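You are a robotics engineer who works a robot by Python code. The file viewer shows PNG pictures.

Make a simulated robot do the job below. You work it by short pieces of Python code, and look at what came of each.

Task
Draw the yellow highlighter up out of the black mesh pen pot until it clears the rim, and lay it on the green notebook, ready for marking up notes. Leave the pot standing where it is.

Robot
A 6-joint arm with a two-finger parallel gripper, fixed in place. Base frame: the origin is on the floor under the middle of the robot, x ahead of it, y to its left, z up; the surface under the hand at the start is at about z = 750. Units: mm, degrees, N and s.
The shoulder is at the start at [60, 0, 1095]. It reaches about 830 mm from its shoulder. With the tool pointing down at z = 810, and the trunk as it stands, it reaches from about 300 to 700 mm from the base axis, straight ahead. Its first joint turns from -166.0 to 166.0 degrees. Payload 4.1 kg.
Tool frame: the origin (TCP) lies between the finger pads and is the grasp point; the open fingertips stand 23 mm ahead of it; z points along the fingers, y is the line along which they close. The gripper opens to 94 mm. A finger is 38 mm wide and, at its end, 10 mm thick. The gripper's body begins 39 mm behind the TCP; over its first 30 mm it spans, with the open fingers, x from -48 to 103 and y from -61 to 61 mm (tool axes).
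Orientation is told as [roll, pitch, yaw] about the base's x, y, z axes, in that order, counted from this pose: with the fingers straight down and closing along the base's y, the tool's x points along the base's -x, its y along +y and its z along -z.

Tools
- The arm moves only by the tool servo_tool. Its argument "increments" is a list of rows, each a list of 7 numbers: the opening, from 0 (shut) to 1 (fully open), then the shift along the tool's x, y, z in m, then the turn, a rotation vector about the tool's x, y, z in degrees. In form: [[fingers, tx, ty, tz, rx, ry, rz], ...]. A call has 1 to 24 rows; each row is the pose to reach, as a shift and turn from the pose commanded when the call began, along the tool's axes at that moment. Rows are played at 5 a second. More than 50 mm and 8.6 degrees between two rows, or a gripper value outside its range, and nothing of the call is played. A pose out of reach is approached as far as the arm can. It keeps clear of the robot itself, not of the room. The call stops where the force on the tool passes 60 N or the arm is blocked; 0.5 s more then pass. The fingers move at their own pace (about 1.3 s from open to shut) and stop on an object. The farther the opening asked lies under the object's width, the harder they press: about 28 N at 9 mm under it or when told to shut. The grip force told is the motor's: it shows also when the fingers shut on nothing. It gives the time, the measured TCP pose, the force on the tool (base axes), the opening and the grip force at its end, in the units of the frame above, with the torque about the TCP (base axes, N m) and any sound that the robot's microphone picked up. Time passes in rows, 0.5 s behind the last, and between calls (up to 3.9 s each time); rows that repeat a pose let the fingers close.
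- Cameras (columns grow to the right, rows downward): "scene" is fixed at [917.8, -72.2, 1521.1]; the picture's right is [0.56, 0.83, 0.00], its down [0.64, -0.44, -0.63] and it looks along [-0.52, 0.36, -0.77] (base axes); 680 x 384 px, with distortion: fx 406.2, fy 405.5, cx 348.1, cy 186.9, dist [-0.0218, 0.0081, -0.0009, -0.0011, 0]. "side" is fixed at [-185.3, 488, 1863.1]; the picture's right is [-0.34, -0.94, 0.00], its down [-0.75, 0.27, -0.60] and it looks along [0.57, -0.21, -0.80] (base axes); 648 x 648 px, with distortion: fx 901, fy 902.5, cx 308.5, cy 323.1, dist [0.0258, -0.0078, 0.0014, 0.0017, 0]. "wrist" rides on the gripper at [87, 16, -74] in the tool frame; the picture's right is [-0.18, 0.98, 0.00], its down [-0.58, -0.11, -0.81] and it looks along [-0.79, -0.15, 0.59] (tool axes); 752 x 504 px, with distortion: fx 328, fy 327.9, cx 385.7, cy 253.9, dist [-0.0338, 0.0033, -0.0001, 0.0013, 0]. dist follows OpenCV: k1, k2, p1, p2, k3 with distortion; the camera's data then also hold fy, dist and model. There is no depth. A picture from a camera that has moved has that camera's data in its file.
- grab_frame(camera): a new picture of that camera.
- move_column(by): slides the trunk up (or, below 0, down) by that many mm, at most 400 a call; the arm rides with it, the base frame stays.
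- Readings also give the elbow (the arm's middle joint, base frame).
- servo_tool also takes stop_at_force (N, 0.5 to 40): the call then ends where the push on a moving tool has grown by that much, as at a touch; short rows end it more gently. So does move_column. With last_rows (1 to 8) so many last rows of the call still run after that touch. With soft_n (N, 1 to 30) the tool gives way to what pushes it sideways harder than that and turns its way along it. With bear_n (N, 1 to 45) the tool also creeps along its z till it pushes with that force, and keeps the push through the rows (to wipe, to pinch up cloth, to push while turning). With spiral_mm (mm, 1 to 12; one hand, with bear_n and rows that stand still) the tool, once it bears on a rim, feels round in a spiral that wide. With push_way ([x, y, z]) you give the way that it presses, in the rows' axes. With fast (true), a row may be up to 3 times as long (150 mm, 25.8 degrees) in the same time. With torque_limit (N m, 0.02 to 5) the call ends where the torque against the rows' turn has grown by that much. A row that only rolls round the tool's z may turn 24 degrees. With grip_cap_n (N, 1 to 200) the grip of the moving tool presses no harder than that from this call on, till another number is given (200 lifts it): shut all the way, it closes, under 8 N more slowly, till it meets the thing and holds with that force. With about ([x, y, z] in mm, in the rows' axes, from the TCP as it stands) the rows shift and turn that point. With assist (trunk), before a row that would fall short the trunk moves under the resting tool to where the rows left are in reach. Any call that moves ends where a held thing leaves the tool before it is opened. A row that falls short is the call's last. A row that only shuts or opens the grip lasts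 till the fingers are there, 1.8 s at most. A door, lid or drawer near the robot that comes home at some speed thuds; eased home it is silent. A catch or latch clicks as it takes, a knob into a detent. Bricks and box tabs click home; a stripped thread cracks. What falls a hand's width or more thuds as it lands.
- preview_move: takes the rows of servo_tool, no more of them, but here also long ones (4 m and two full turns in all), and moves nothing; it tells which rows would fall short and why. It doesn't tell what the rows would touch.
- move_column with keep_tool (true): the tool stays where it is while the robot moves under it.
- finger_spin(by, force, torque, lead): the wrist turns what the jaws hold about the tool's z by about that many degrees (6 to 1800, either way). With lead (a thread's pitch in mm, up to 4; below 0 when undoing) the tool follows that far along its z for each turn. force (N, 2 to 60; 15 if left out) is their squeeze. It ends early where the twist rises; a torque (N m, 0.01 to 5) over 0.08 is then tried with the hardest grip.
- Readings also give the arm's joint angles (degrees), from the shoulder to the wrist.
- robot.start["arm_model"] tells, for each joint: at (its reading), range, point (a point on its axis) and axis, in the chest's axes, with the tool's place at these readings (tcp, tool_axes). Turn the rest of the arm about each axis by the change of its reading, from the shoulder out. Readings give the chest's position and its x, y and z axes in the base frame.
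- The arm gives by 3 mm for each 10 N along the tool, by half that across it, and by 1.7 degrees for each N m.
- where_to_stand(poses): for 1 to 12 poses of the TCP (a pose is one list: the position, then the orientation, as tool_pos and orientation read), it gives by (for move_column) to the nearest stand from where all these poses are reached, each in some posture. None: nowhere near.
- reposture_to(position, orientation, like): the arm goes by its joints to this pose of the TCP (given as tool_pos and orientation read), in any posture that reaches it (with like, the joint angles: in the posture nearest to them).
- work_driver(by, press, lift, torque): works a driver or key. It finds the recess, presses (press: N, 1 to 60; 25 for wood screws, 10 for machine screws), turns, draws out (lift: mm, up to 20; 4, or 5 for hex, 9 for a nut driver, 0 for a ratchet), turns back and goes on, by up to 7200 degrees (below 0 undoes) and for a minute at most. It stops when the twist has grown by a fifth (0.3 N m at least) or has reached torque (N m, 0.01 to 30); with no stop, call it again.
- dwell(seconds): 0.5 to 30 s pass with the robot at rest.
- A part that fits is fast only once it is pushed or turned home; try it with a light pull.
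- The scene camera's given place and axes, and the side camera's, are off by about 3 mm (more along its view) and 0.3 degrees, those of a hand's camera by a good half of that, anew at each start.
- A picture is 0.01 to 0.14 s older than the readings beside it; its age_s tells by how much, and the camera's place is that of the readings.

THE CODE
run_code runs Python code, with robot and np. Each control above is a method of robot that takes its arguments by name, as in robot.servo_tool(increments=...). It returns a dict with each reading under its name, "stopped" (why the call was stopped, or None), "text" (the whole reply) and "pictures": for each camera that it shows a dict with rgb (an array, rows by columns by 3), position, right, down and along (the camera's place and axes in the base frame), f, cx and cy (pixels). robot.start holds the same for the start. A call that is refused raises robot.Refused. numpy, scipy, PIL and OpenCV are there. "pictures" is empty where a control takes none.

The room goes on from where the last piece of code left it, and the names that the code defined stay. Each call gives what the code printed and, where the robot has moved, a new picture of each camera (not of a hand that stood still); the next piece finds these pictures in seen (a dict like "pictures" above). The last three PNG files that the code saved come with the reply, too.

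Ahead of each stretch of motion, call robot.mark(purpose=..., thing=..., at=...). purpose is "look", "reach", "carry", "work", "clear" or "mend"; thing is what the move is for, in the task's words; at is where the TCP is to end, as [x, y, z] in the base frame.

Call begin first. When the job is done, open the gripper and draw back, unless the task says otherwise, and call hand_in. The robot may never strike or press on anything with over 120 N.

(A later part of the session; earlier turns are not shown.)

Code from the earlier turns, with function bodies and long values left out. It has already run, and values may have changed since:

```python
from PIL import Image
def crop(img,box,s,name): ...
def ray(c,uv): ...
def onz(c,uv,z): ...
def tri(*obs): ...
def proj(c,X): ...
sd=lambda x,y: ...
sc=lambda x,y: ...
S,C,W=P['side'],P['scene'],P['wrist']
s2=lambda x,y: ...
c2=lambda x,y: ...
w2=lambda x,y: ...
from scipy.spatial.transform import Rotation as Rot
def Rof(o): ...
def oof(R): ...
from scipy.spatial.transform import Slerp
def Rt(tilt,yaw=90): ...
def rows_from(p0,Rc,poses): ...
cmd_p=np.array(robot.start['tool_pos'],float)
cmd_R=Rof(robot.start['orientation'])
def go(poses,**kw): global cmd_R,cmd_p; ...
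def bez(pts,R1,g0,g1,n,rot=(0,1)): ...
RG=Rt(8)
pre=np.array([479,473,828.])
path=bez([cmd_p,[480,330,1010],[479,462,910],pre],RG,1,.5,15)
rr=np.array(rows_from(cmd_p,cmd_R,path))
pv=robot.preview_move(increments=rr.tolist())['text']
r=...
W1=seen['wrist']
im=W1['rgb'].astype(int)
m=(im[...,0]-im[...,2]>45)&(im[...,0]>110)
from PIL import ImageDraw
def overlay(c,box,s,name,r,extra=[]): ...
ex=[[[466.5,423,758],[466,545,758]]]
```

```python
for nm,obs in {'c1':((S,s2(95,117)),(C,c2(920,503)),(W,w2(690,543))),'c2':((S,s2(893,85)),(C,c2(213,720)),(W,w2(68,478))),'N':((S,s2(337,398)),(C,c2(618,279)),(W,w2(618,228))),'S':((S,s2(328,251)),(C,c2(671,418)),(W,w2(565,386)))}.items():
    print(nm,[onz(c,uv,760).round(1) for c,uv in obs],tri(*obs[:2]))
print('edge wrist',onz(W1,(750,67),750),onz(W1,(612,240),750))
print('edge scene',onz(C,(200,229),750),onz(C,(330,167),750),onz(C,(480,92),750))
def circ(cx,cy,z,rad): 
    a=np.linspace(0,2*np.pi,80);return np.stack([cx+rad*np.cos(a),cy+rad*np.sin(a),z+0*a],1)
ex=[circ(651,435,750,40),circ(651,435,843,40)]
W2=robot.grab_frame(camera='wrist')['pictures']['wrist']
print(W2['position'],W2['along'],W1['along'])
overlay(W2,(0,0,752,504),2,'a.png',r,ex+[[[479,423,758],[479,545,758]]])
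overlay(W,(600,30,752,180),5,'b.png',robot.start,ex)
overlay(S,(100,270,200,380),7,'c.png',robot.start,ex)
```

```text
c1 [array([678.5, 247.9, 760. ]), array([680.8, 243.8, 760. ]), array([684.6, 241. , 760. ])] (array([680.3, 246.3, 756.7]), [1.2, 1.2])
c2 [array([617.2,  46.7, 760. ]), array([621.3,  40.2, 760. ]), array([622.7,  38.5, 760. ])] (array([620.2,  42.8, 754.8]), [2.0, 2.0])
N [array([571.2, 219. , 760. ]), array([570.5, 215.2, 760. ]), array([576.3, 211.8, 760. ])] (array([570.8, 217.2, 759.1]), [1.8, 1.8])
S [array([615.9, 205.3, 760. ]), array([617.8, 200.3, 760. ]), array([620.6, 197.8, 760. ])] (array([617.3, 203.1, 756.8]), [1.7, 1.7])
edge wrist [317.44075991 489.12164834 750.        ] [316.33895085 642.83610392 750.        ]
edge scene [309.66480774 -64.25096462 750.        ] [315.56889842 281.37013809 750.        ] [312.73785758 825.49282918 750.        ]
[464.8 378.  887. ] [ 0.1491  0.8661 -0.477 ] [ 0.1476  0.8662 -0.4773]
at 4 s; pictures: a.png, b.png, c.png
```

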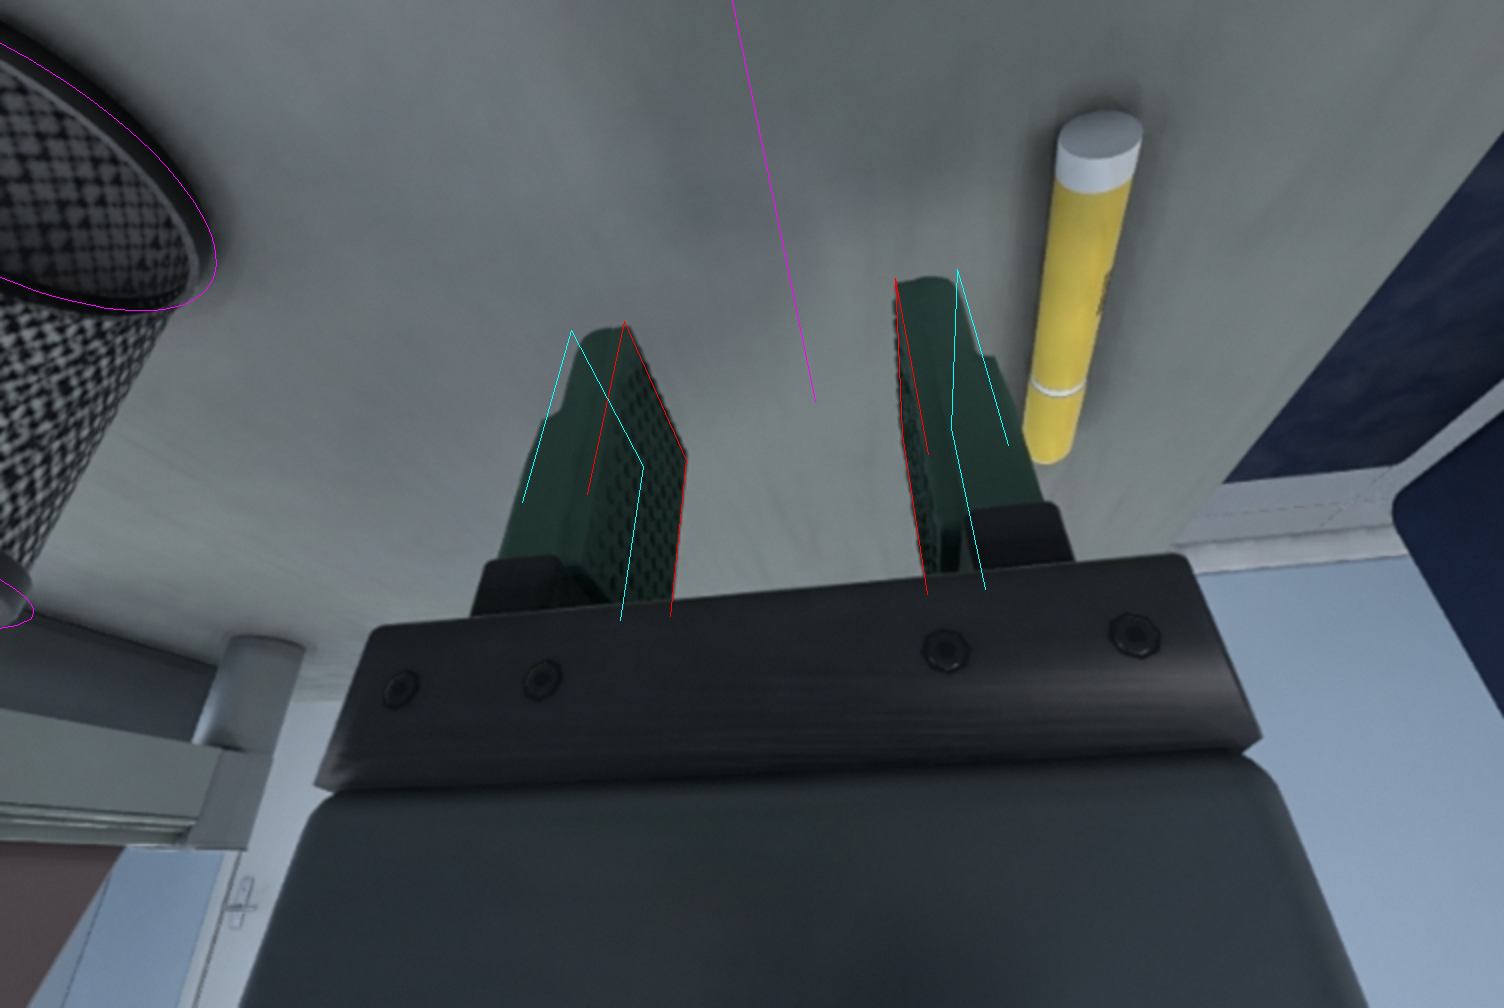

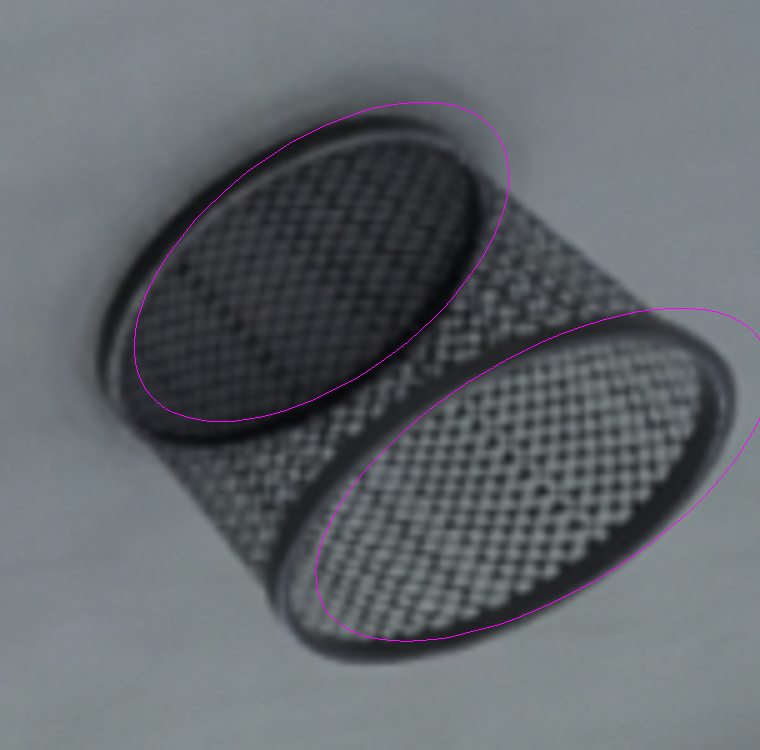

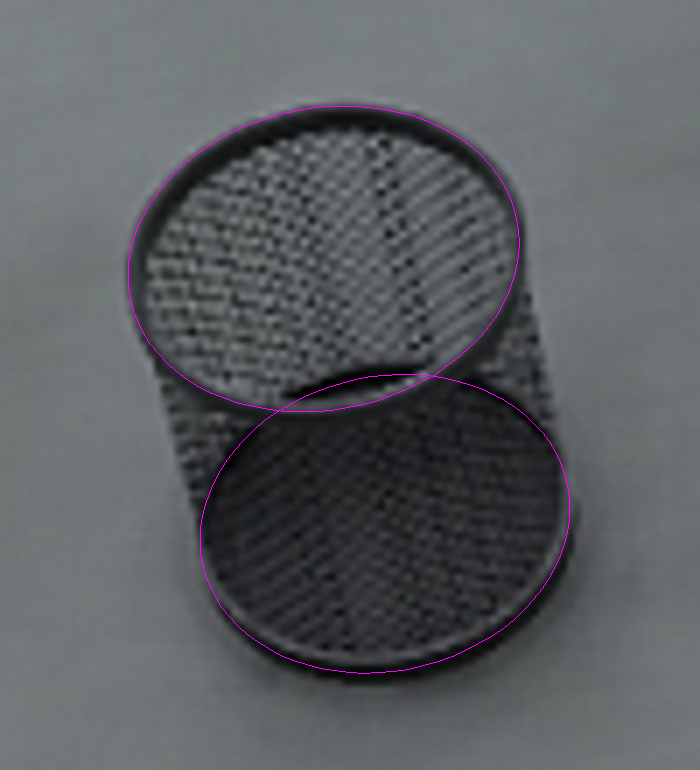

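```python
def penline(c,vs=None):
    im=c['rgb'].astype(int)
    m=((im[...,0]-im[...,2]>45)&(im[...,0]>110)&(im[...,1]>100)).astype(np.uint8)
    out=[]
    for v in range(0,300,4):
        xs=np.where(m[v])[0]
        if len(xs)>18: out.append(onz(c,((xs.min()+xs.max())/2,v),758))
    return np.array(out)
L2=penline(W2);print('W2',L2[[3,len(L2)//2,-5]].round(1))
for i in range(3):
    g=robot.grab_frame(camera='wrist');W3=g['pictures']['wrist'];L=penline(W3)
    print(g['text'][:60],L[[3,len(L)//2,-5]].round(1))
S3=robot.grab_frame(camera='side')['pictures']['side'];C3=robot.grab_frame(camera='scene')['pictures']['scene']
Image.fromarray(W3['rgb']).save('a.png')
crop(S3['rgb'],(60,340,300,600),4,'b.png');crop(C3['rgb'],(350,100,510,260),6,'c.png')
```

```text
W2 [[408.9 489.1 758. ]
 [406.4 520.3 758. ]
 [402.7 569.1 758. ]]
taken [[408.6 489.1 758. ]
 [406.4 520.3 758. ]
 [402.7 569.1 758. ]]
taken [[408.9 489.1 758. ]
 [406.4 520.3 758. ]
 [402.7 569.1 758. ]]
taken [[408.6 489.1 758. ]
 [406.1 523.4 758. ]
 [402.7 569.1 758. ]]
at 4 s; pictures: a.png, b.png, c.png
```

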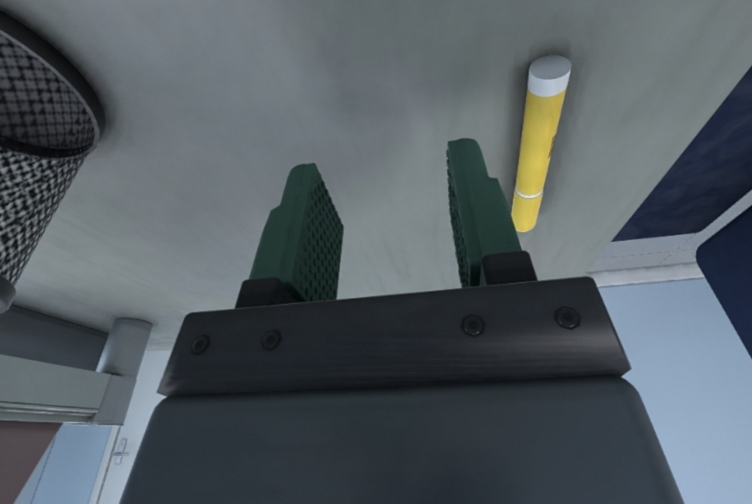

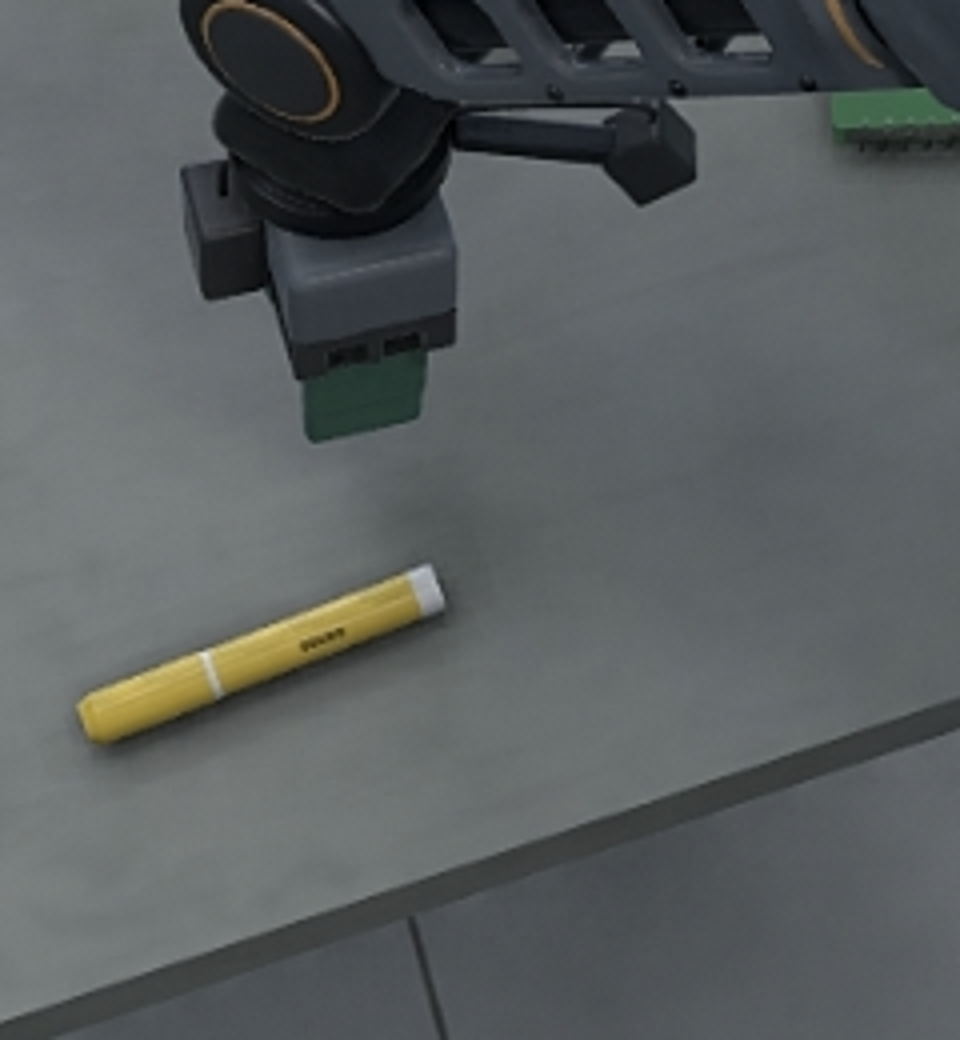

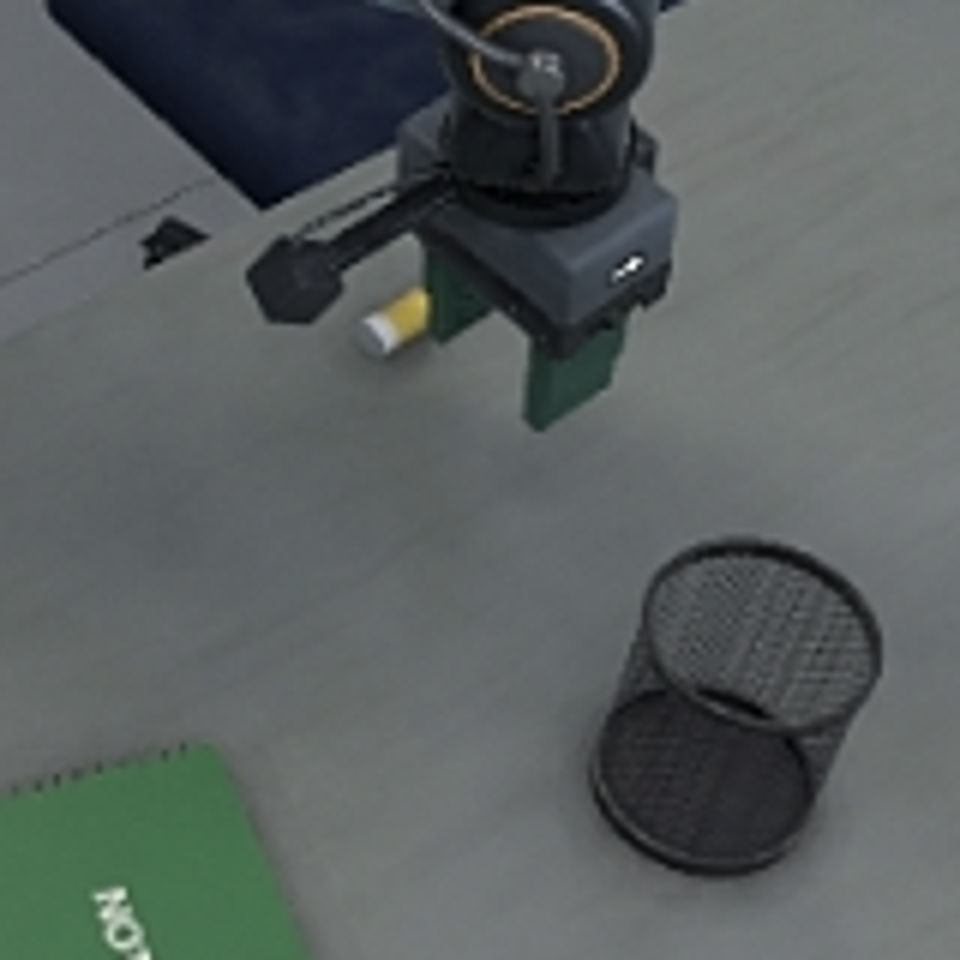

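```python
s3=lambda x,y:(60+x/4-.5,340+y/4-.5)
print('white',onz(W3,(550,67),758).round(1),onz(S3,s3(438,587),758).round(1),tri((W3,(550,67)),(S3,s3(438,587)),(C3,(350+372/6-.5,100+340/6-.5))))
print('cap',onz(W3,(524,224),758).round(1),onz(S3,s3(84,722),758).round(1))
print('ring',onz(W3,(529.5,191),758).round(1),onz(S3,s3(211,674),758).round(1))
L=penline(W3)[3:-4];k=np.polyfit(L[:,1],L[:,0],1);print(k,np.degrees(np.arctan(-k[0])))
crop(W3['rgb'],(480,40,600,250),5,'a.png')
```

```text
white [410.5 468.8 758. ] [407.1 474.4 758. ] (array([408.2, 473.5, 754.9]), [2.1, 1.1, 1.6])
cap [399.8 589.3 758. ] [399.5 596.3 758. ]
ring [403.2 551.  758. ] [402.  553.4 758. ]
[-8.06119610e-02  4.48268944e+02] 4.608759369346558
at 4 s; pictures: a.png
```

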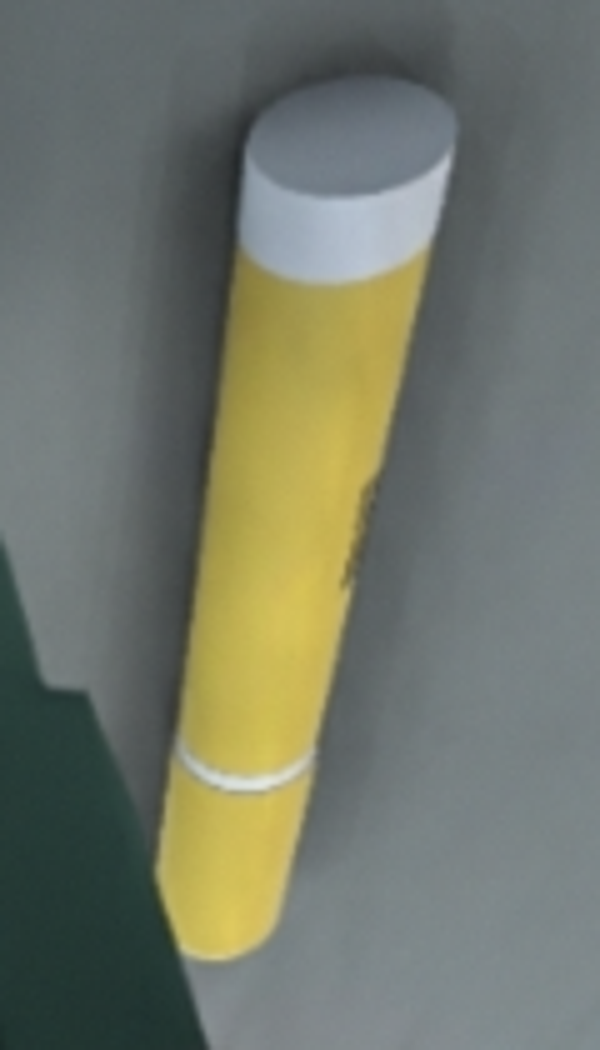

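```python
RG=Rt(8,94.6)
G=np.array([405.6,524,777.])
path=bez([cmd_p,[415,512,838],[406,518,830],G],RG,.5,.5,9,rot=(0,.7))
for g,p,R in path: print(p.round(1))
pv=robot.preview_move(increments=rows_from(cmd_p,cmd_R,path))['text'];print(pv)
Lnow=penline(robot.grab_frame(camera='wrist')['pictures']['wrist'])[3:-4]
dx=np.abs(Lnow[:,0]-np.polyval(k,Lnow[:,1])).max();print('moved',dx)
if 'every row' in pv and dx<2:
    robot.mark(purpose='reach',thing='yellow highlighter',at=G.tolist())
    r=go(path)
```

```text
[473.9 476.1 828.8]
[463.6 482.4 830.2]
[448.2 491.9 831.6]
[432.8 501.5 831.2]
[418.4 510.9 826.1]
[409.3 518.  812.4]
[406.3 521.7 795. ]
[405.7 523.3 783. ]
[405.6 524.  777. ]
every row is in reach
moved 0.3129091400739412
time: 6.4
tool_pos: [406.8, 523.9, 776.0]
orientation: [-0.2, -8.0, 94.5]
contact_force: [0.4, 1.5, 0.0]
torque: [-0.01, -0.02, -0.02]
grip_width: 46.8
gripper_force: 0.0
joint angles: [-55.1, 79.0, 0.0, 46.6, 6.7, 48.4, -43.6]
elbow: [237.6, 257.4, 1120.8]
joints allow a turn about the tool's z of: [210.0, -120.0]
trunk travel left (down, up): [-525.0, 65.0]
chest position: [0.3, 1.0, 1094.2]
chest axes: [[1.0, 0.0, 0.0], [0.0, 1.0, -0.0002], [0.0, 0.0002, 1.0]]
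at 6 s; pictures: scene, wrist, side
```

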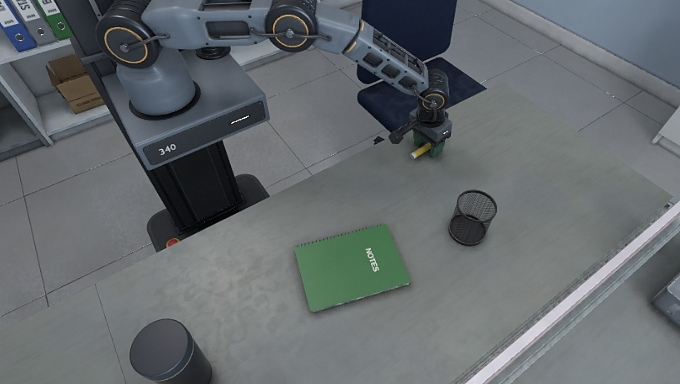

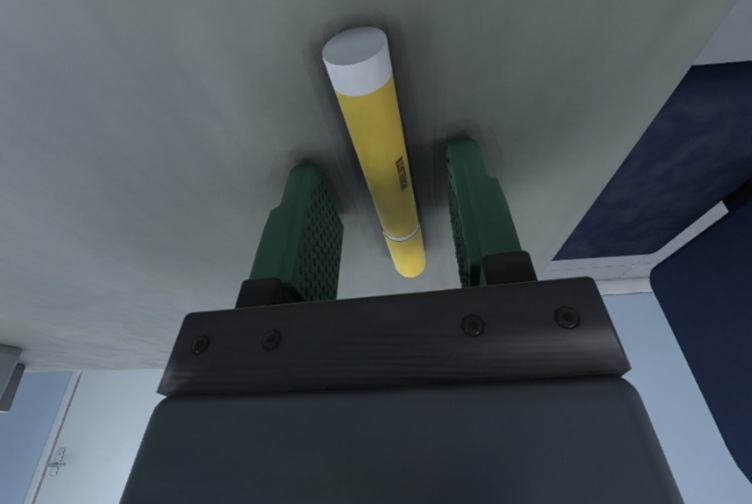

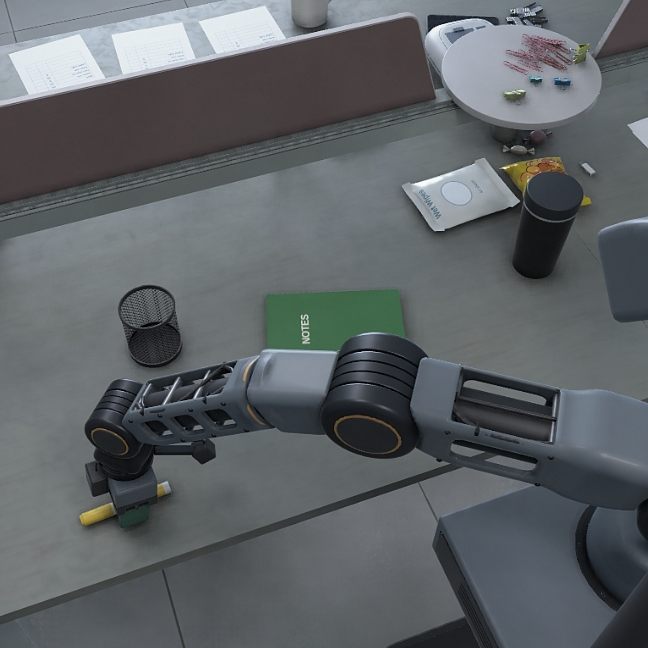

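```python
W4=robot.grab_frame(camera='wrist')['pictures']['wrist']
e=tri((W3,(549.7,66.8)),(W4,(355,46)));print('white end',e)
print('ring',tri((W3,(529.3,191)),(W4,(401,229))))
L=penline(W4);print(L[[3,len(L)//2,-5]].round(1))
if abs(L[len(L)//2,0]-406.5)<5 and 754<e[0][2]<763:
    robot.mark(purpose='reach',thing='yellow highlighter',at=G.tolist())
    r=go([(0,G,RG)],grip_cap_n=15)
```

```text
white end (array([408.5, 472.1, 752.9]), [0.1, 0.1])
ring (array([402.3, 553.9, 755.3]), [0.4, 0.4])
[[407.2 485.  758. ]
 [405.7 504.6 758. ]
 [400.6 574.6 758. ]]
at 6 s; pictures: none, as the robot has not moved
```

```python
from scipy.optimize import least_squares
def edges(c,vs):
    im=c['rgb'].astype(float);y=im[...,0]+im[...,1]-2*im[...,2]
    out=[]
    for v in vs:
        row=y[v];xs=np.where(row>70)[0];a,b=xs.min(),xs.max()
        for x0,sg in ((a,-1),(b,1)):
            inn=row[x0-sg*3];bg=np.median(row[x0+sg*4:x0+sg*9:sg]);th=(inn+bg)/2
            x=x0-sg*3
            while row[x+sg]>th:x+=sg
            out.append(ray(c,(x+sg*(row[x]-th)/(row[x]-row[x+sg]),v)))
    return out
E=edges(W3,range(102,184,4))+edges(W4,range(102,222,4))
def res(q):
    p=np.array([q[0],520,q[1]]);a=np.array([q[2],1,0]);a/=np.linalg.norm(a)
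    return [abs((o-p)@np.cross(d,a))/np.linalg.norm(np.cross(d,a))-q[3] for o,d in E]
f=least_squares(res,[406,755,-.08,8],loss='soft_l1',f_scale=.3);print(f.x,np.std(f.fun))
overlay(W4,(260,10,520,300),3,'a.png',r)
```

```text
[ 4.05036369e+02  7.53638605e+02 -7.82742130e-02  7.94541530e+00] 0.594816552239465
at 6 s; pictures: a.png
```

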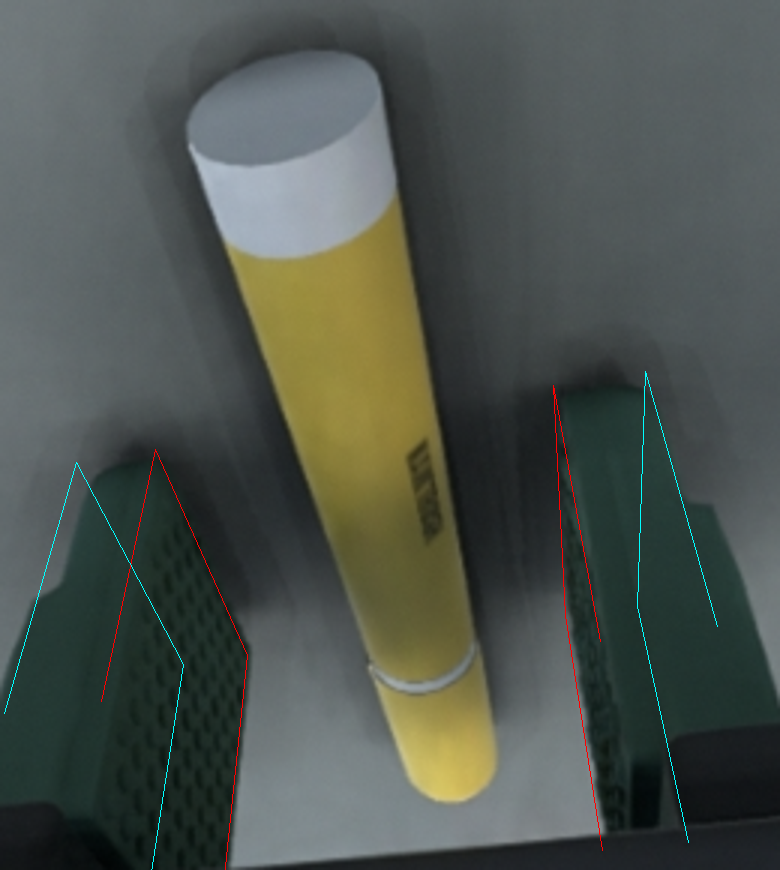

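```python
G=np.array([403.8,525.5,773.3])
robot.mark(purpose='reach',thing='yellow highlighter',at=G.tolist())
r=go([(.36,G,RG),(0,G,RG)],grip_cap_n=15)
```

```text
time: 8.2
tool_pos: [403.0, 526.0, 775.3]
orientation: [-0.1, -7.9, 94.4]
contact_force: [-1.1, -1.2, 3.7]
torque: [0.0, 0.0, -0.04]
grip_width: 15.0
gripper_force: 13.2
joint angles: [-55.3, 79.7, 0.0, 45.5, 6.6, 48.9, -43.2]
elbow: [238.4, 259.9, 1116.0]
joints allow a turn about the tool's z of: [210.0, -130.0]
trunk travel left (down, up): [-525.0, 65.0]
chest position: [0.0, 0.8, 1094.2]
chest axes: [[1.0, 0.0, 0.0003], [0.0, 1.0, 0.0001], [-0.0003, -0.0001, 1.0]]
at 8 s; pictures: scene, wrist, side
```

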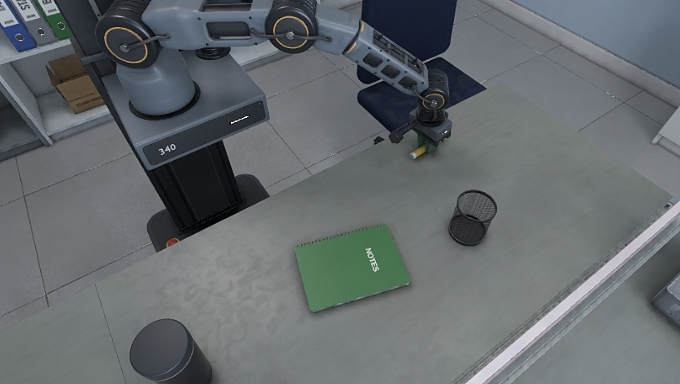

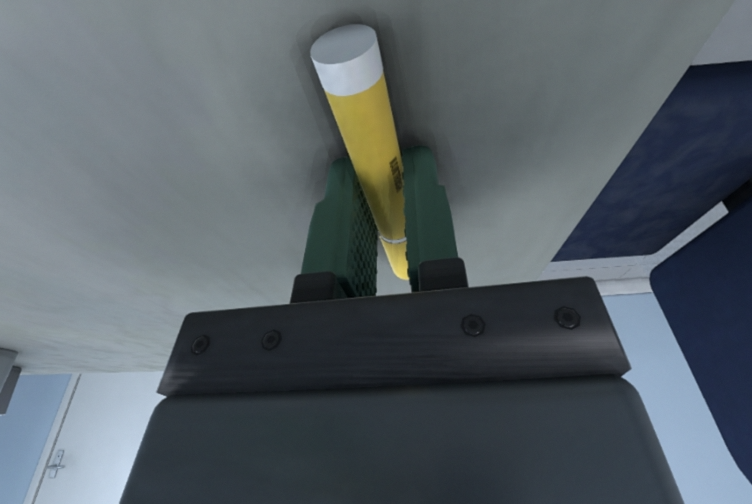

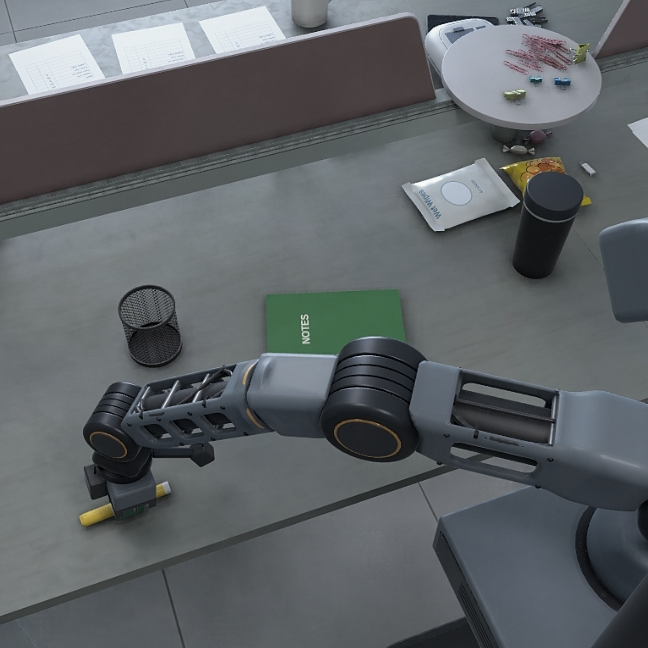

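```python
W5=seen['wrist']
RP=Rt(8,73.4)
PP=np.array([580,154,806.])
path=bez([cmd_p,[404,522,900],[440,440,880],[575,165,890],PP],RP,0,0,17,rot=(.12,.9))
rr=np.array(rows_from(cmd_p,cmd_R,path));print(np.linalg.norm(np.diff(rr[:,1:4],axis=0),axis=1).max())
print(np.array([p for g,p,R in path]).round(0))
pv=robot.preview_move(increments=rr.tolist())['text'];print(pv)
if 'every row' in pv:
    robot.mark(purpose='carry',thing='yellow highlighter',at=[580,154,786])
    r=go(path)
```

```text
0.03274697049992496
[[404. 525. 784.]
 [405. 522. 806.]
 [410. 509. 835.]
 [421. 486. 856.]
 [434. 458. 867.]
 [447. 429. 873.]
 [461. 400. 876.]
 [476. 370. 876.]
 [490. 341. 875.]
 [504. 311. 873.]
 [518. 282. 870.]
 [532. 253. 865.]
 [546. 224. 858.]
 [560. 196. 848.]
 [572. 170. 832.]
 [579. 157. 816.]
 [580. 154. 806.]]
every row is in reach
time: 12.2
tool_pos: [579.4, 154.3, 806.3]
orientation: [-0.1, -8.3, 73.5]
contact_force: [-0.5, 0.7, 0.3]
torque: [-0.01, 0.02, 0.04]
grip_width: 14.9
gripper_force: 13.5
joint angles: [-14.2, 60.0, 0.0, 80.9, 12.2, 35.4, -69.1]
elbow: [340.0, 67.9, 1218.7]
joints allow a turn about the tool's z of: [240.0, -100.0]
trunk travel left (down, up): [-525.0, 65.0]
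chest position: [0.4, 0.9, 1094.2]
chest axes: [[1.0, 0.0, -0.0001], [0.0, 1.0, -0.0001], [0.0001, 0.0001, 1.0]]
at 12 s; pictures: scene, wrist, side
```

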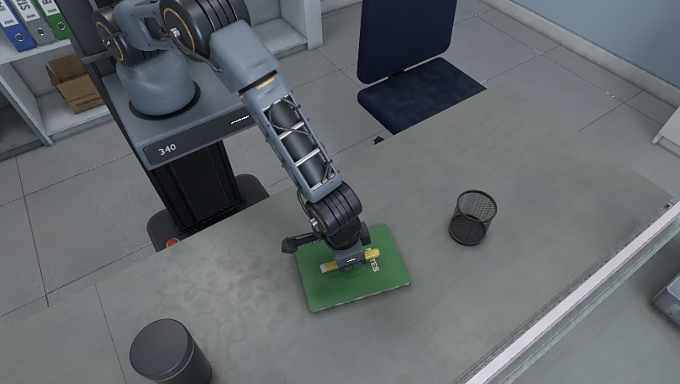

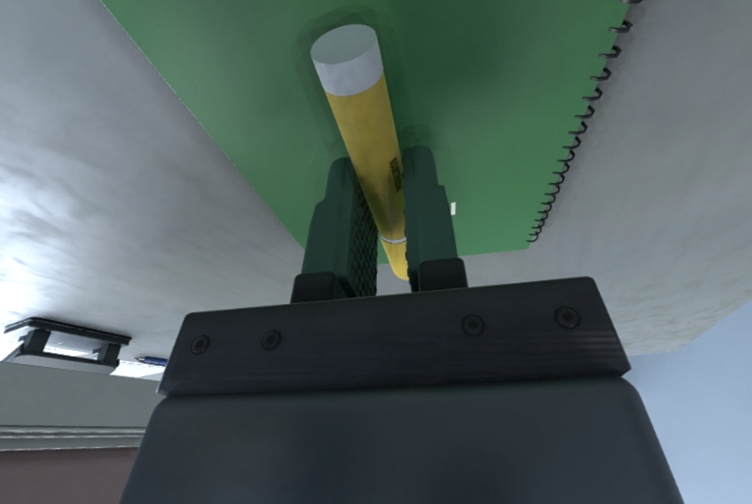

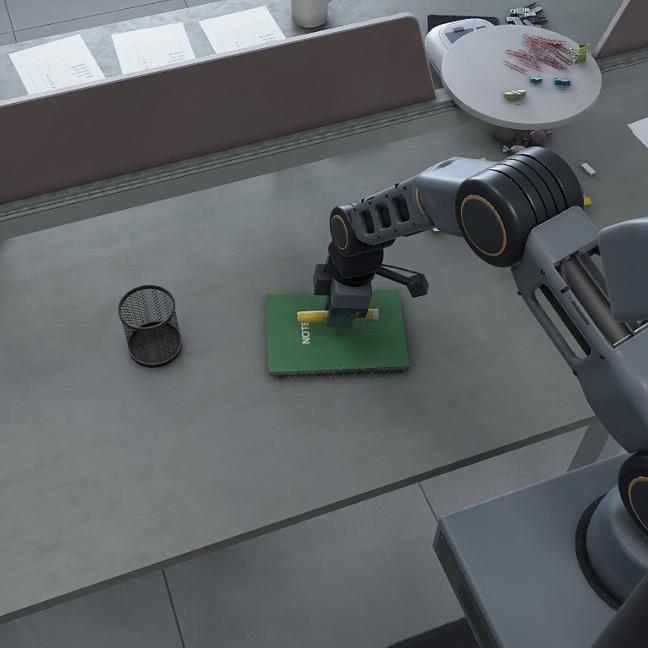

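```python
robot.mark(purpose='carry',thing='yellow highlighter',at=[580,154,786])
r=go([(0,[580,154,z],RP) for z in (801,796,792,789,787,785,783,781,779)],stop_at_force=2.5)
print(r['stopped'])
```

```text
time: 14.1
tool_pos: [581.7, 153.5, 790.1]
orientation: [-0.2, -8.2, 73.4]
contact_force: [-0.4, -0.2, -0.2]
torque: [-0.05, 0.02, 0.02]
grip_width: 14.9
gripper_force: 13.9
joint angles: [-14.2, 62.5, 0.0, 79.5, 12.5, 34.3, -69.4]
elbow: [347.2, 72.5, 1207.8]
joints allow a turn about the tool's z of: [240.0, -100.0]
trunk travel left (down, up): [-525.0, 65.0]
chest position: [0.3, 0.9, 1094.2]
chest axes: [[1.0, 0.0, 0.0], [0.0, 1.0, -0.0001], [0.0, 0.0001, 1.0]]
stopped in row 7: the force on the tool changed by as much as was asked; the commanded pose now lies on the row's line, as far along as the tool got
stopped in row 7: the force on the tool changed by as much as was asked; the commanded pose now lies on the row's line, as far along as the tool got
at 14 s; pictures: scene, wrist, side
```

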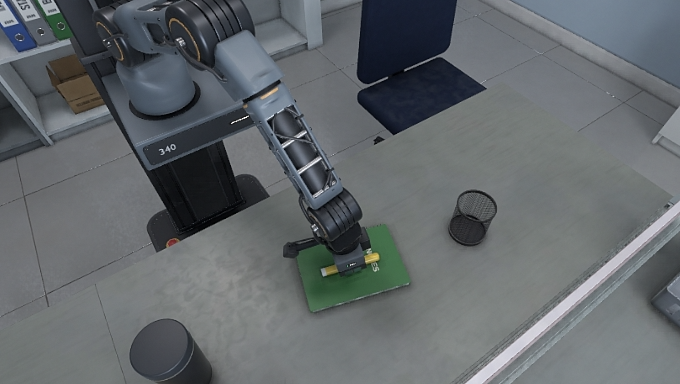

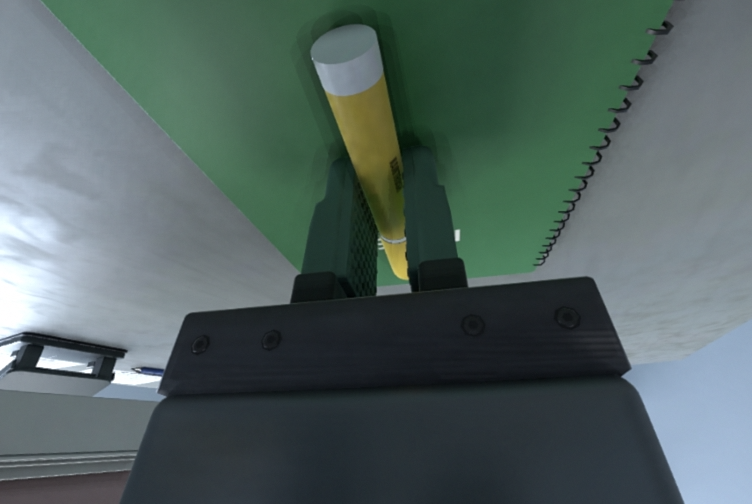

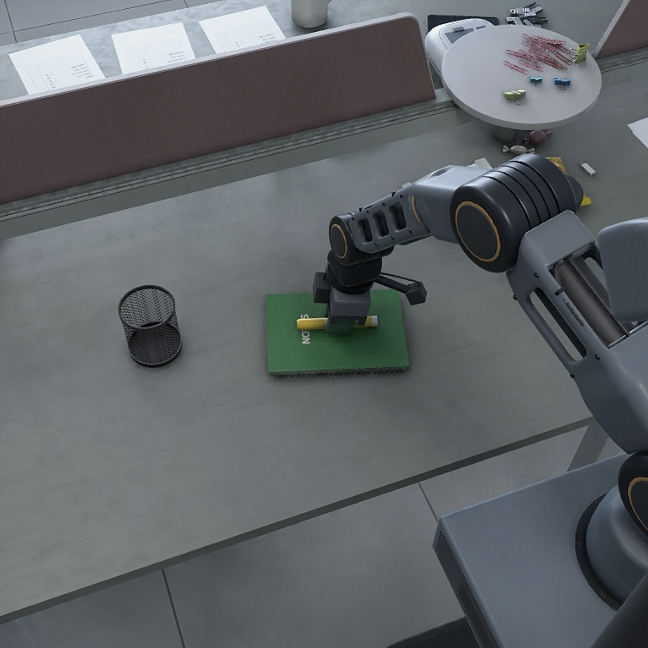

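```python
W6=robot.grab_frame(camera='wrist')['pictures']['wrist']
crop(W6['rgb'],(440,190,600,300),6,'a.png')
crop(W6['rgb'],(270,0,480,200),4,'b.png')
p6=np.array(r['tool_pos']);R6=Rof(r['orientation'])
# the notebook's long edges in this view against the first wrist view
im=W6['rgb'].astype(float);gr=im[...,1]-(im[...,0]+im[...,2])/2
pts=[]
for v in range(20,250,20):
    xs=np.where(gr[v,:300]>14)[0];pts.append((xs.min()-.5,v))
for z in (756,760,764,768):
    A=onz(W,w2(690,543),z);B=onz(W,w2(68,478),z);n=np.cross(A-B,[0,0,1]);n/=np.linalg.norm(n)
    print(z,np.round([(onz(W6,uv,z)-A)@n for uv in pts],1))
```

```text
756 [-4.9 -4.9 -5.  -5.  -5.  -5.  -5.  -4.9 -4.8 -4.7 -4.5 -4.9]
760 [-6.2 -6.3 -6.3 -6.3 -6.3 -6.3 -6.3 -6.2 -6.2 -6.  -5.9 -6.2]
764 [-7.6 -7.6 -7.6 -7.6 -7.6 -7.6 -7.6 -7.6 -7.5 -7.4 -7.2 -7.5]
768 [-8.9 -8.9 -8.9 -9.  -9.  -8.9 -8.9 -8.9 -8.8 -8.7 -8.6 -8.8]
at 14 s; pictures: a.png, b.png
```

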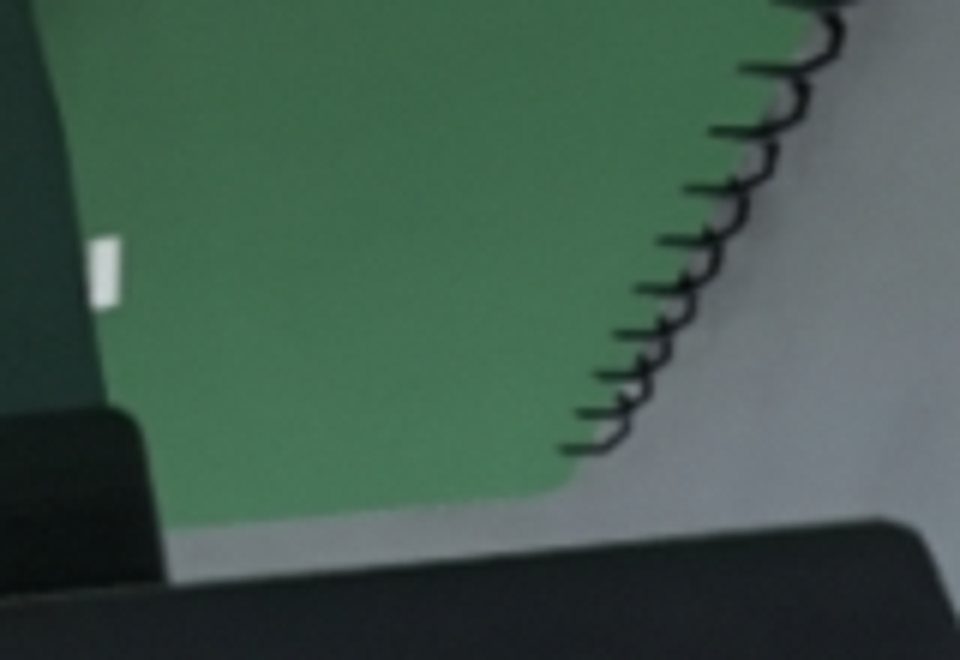

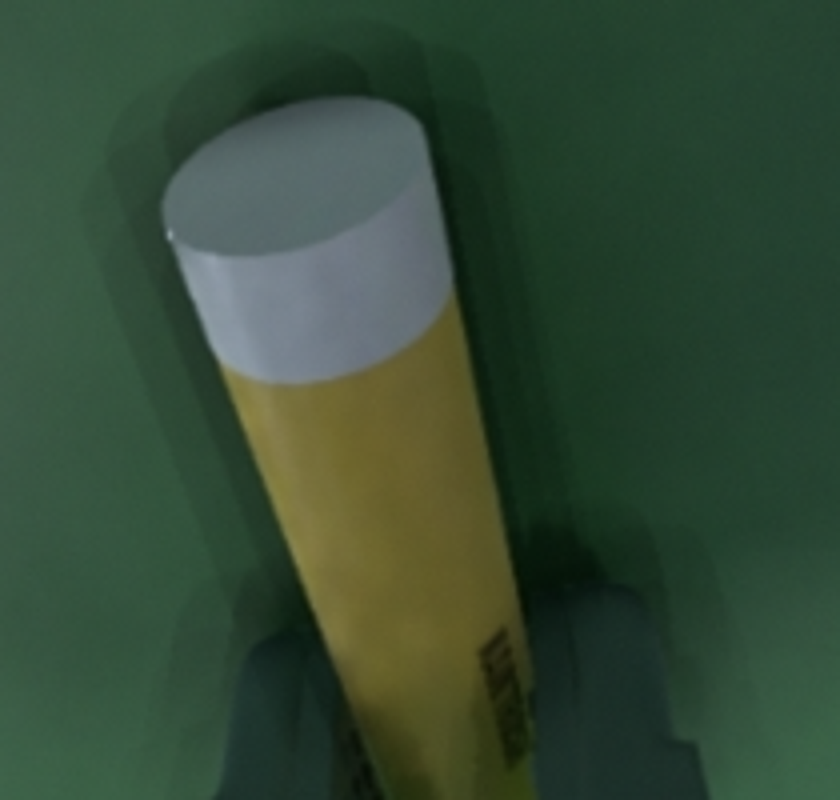

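```python
cmd_p=np.array([580,154,790.1]);cmd_R=RP
Q=[580,154,788.5]
robot.mark(purpose='clear',thing='yellow highlighter',at=Q)
r=go([(0,Q,RP),(.36,Q,RP)])
W7=robot.grab_frame(camera='wrist')['pictures']['wrist']
```

```text
time: 15.3
tool_pos: [581.2, 154.3, 789.6]
orientation: [-0.2, -7.9, 73.5]
contact_force: [1.2, -1.7, 5.4]
torque: [-0.09, 0.08, 0.05]
grip_width: 33.7
gripper_force: 0.1
joint angles: [-14.3, 62.7, 0.0, 79.1, 11.9, 34.6, -68.9]
elbow: [345.5, 67.9, 1206.2]
joints allow a turn about the tool's z of: [240.0, -100.0]
trunk travel left (down, up): [-525.0, 65.0]
chest position: [0.2, 0.7, 1094.3]
chest axes: [[1.0, -0.0003, 0.0001], [0.0003, 1.0, 0.0001], [-0.0001, -0.0001, 1.0]]
at 15 s; pictures: scene, wrist, side
```

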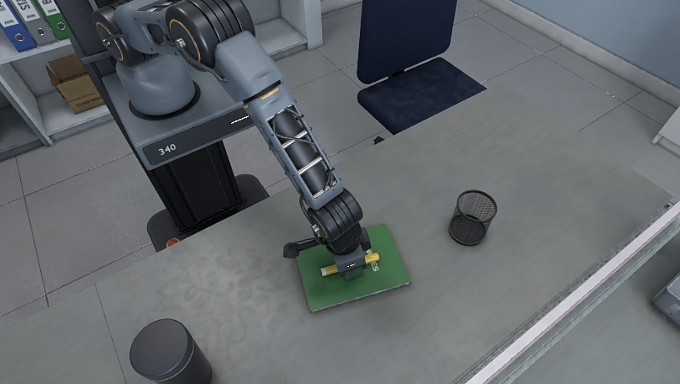

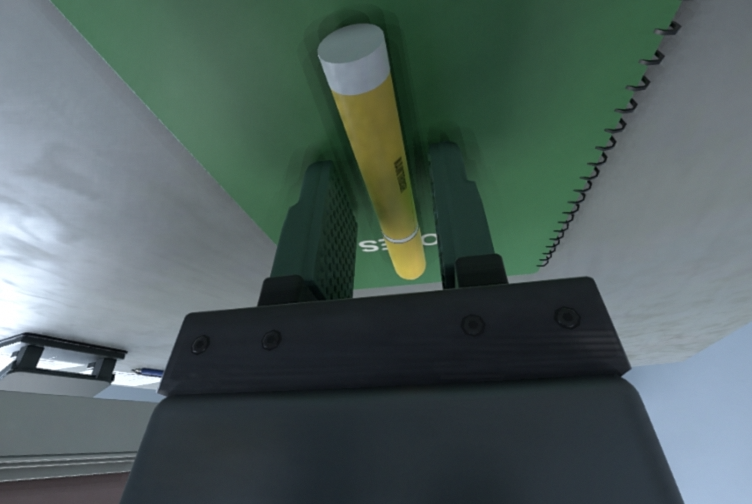

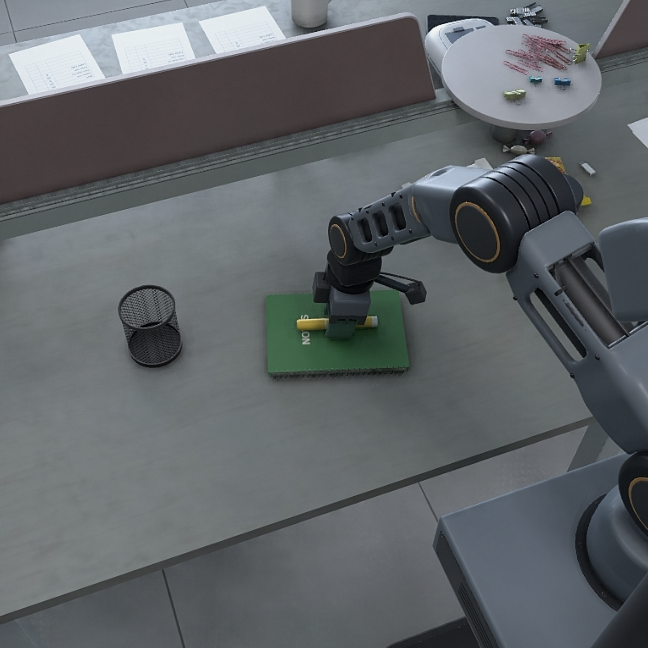

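```python
def cx(c,v):
    im=c['rgb'].astype(int);xs=np.where((im[v,:,0]-im[v,:,2]>35)&(im[v,:,0]>=im[v,:,1]-5))[0];return (xs.min()+xs.max())/2
W8=robot.grab_frame(camera='wrist')['pictures']['wrist']
d=[cx(W8,v)-cx(W7,v) for v in (110,140,210)];print(d)
if max(map(abs,d))<4:
    END=[530,140,940]
    path=bez([cmd_p,[580,154,870],[570,151,900],END],RP,.36,1,9)
    path=[(.36 if i<2 else .36+.64*(i-1)/7,p,R) for i,(g,p,R) in enumerate(path)]
    robot.mark(purpose='clear',thing='yellow highlighter',at=END)
    r=go(path)
```

```text
[np.float64(0.0), np.float64(0.0), np.float64(-1.0)]
time: 17.6
tool_pos: [532.3, 140.3, 936.8]
orientation: [-0.1, -7.9, 73.4]
contact_force: [-0.1, -0.1, -0.2]
torque: [0.0, 0.03, 0.01]
grip_width: 93.8
gripper_force: 0.0
joint angles: [-14.2, 36.3, 0.0, 98.6, 10.1, 41.4, -66.6]
elbow: [269.6, 52.2, 1326.3]
joints allow a turn about the tool's z of: [240.0, -100.0]
trunk travel left (down, up): [-525.0, 65.0]
chest position: [0.5, 0.9, 1094.2]
chest axes: [[1.0, 0.0, -0.0002], [0.0, 1.0, -0.0001], [0.0002, 0.0001, 1.0]]
at 18 s; pictures: scene, wrist, side
```

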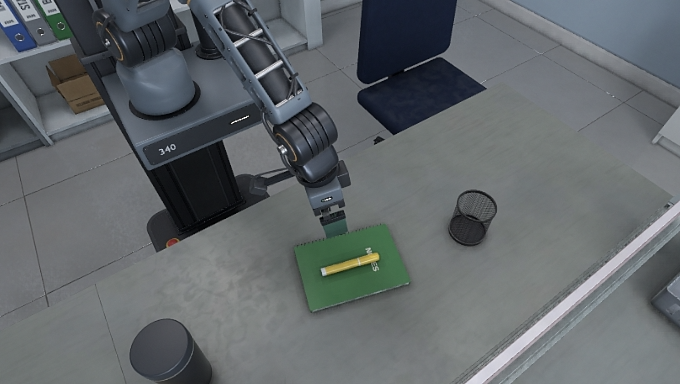

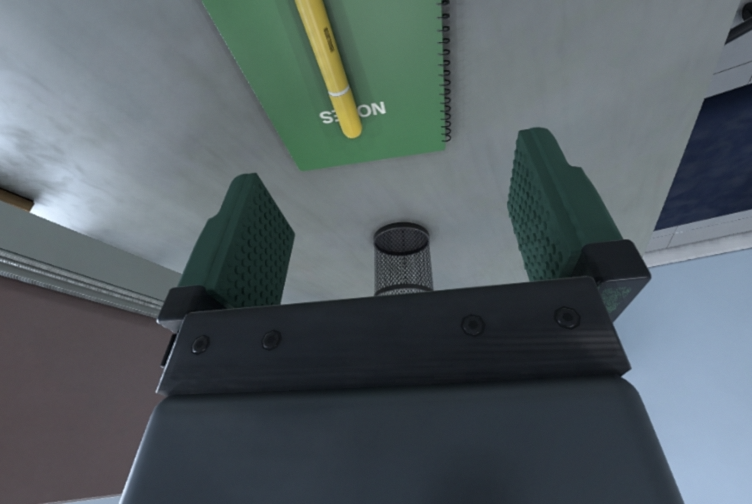

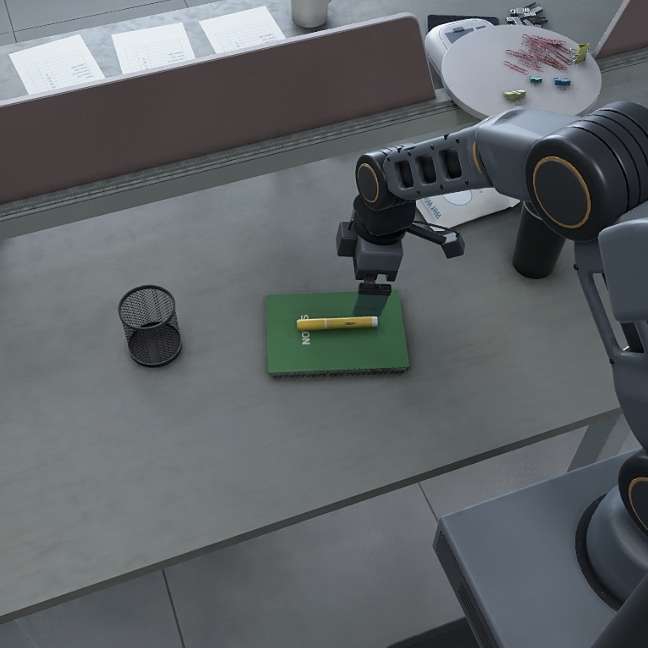

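```python
A=seen['side']
B=robot.grab_frame(camera='side')['pictures']['side']
def cen(c,box):
    im=c['rgb'][box[1]:box[3],box[0]:box[2]].astype(int);m=(im[...,0]-im[...,2]>45)&(im[...,0]>im[...,1]);ys,xs=np.where(m);return xs.mean()+box[0],ys.mean()+box[1]
print(cen(A,(260,285,415,380)),cen(B,(260,285,415,380)))
def dark(c):
    im=c['rgb'][275:375,105:195].astype(float).mean(2);ys,xs=np.where(im<55);return xs.mean().round(1),ys.mean().round(1)
print('pot',dark(S),dark(B))
crop(B['rgb'],(100,260,430,400),3,'a.png')
```

```text
(np.float64(333.44122137404577), np.float64(322.44427480916033)) (np.float64(333.29076923076923), np.float64(322.4630769230769))
pot (np.float64(47.5), np.float64(61.1)) (np.float64(47.6), np.float64(61.1))
at 18 s; pictures: a.png
```

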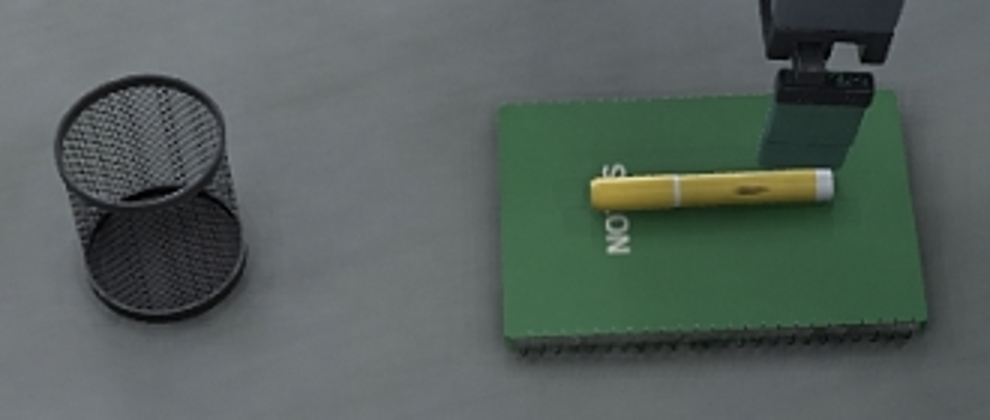

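Request:
hand_in()

```text
Handed in.
```

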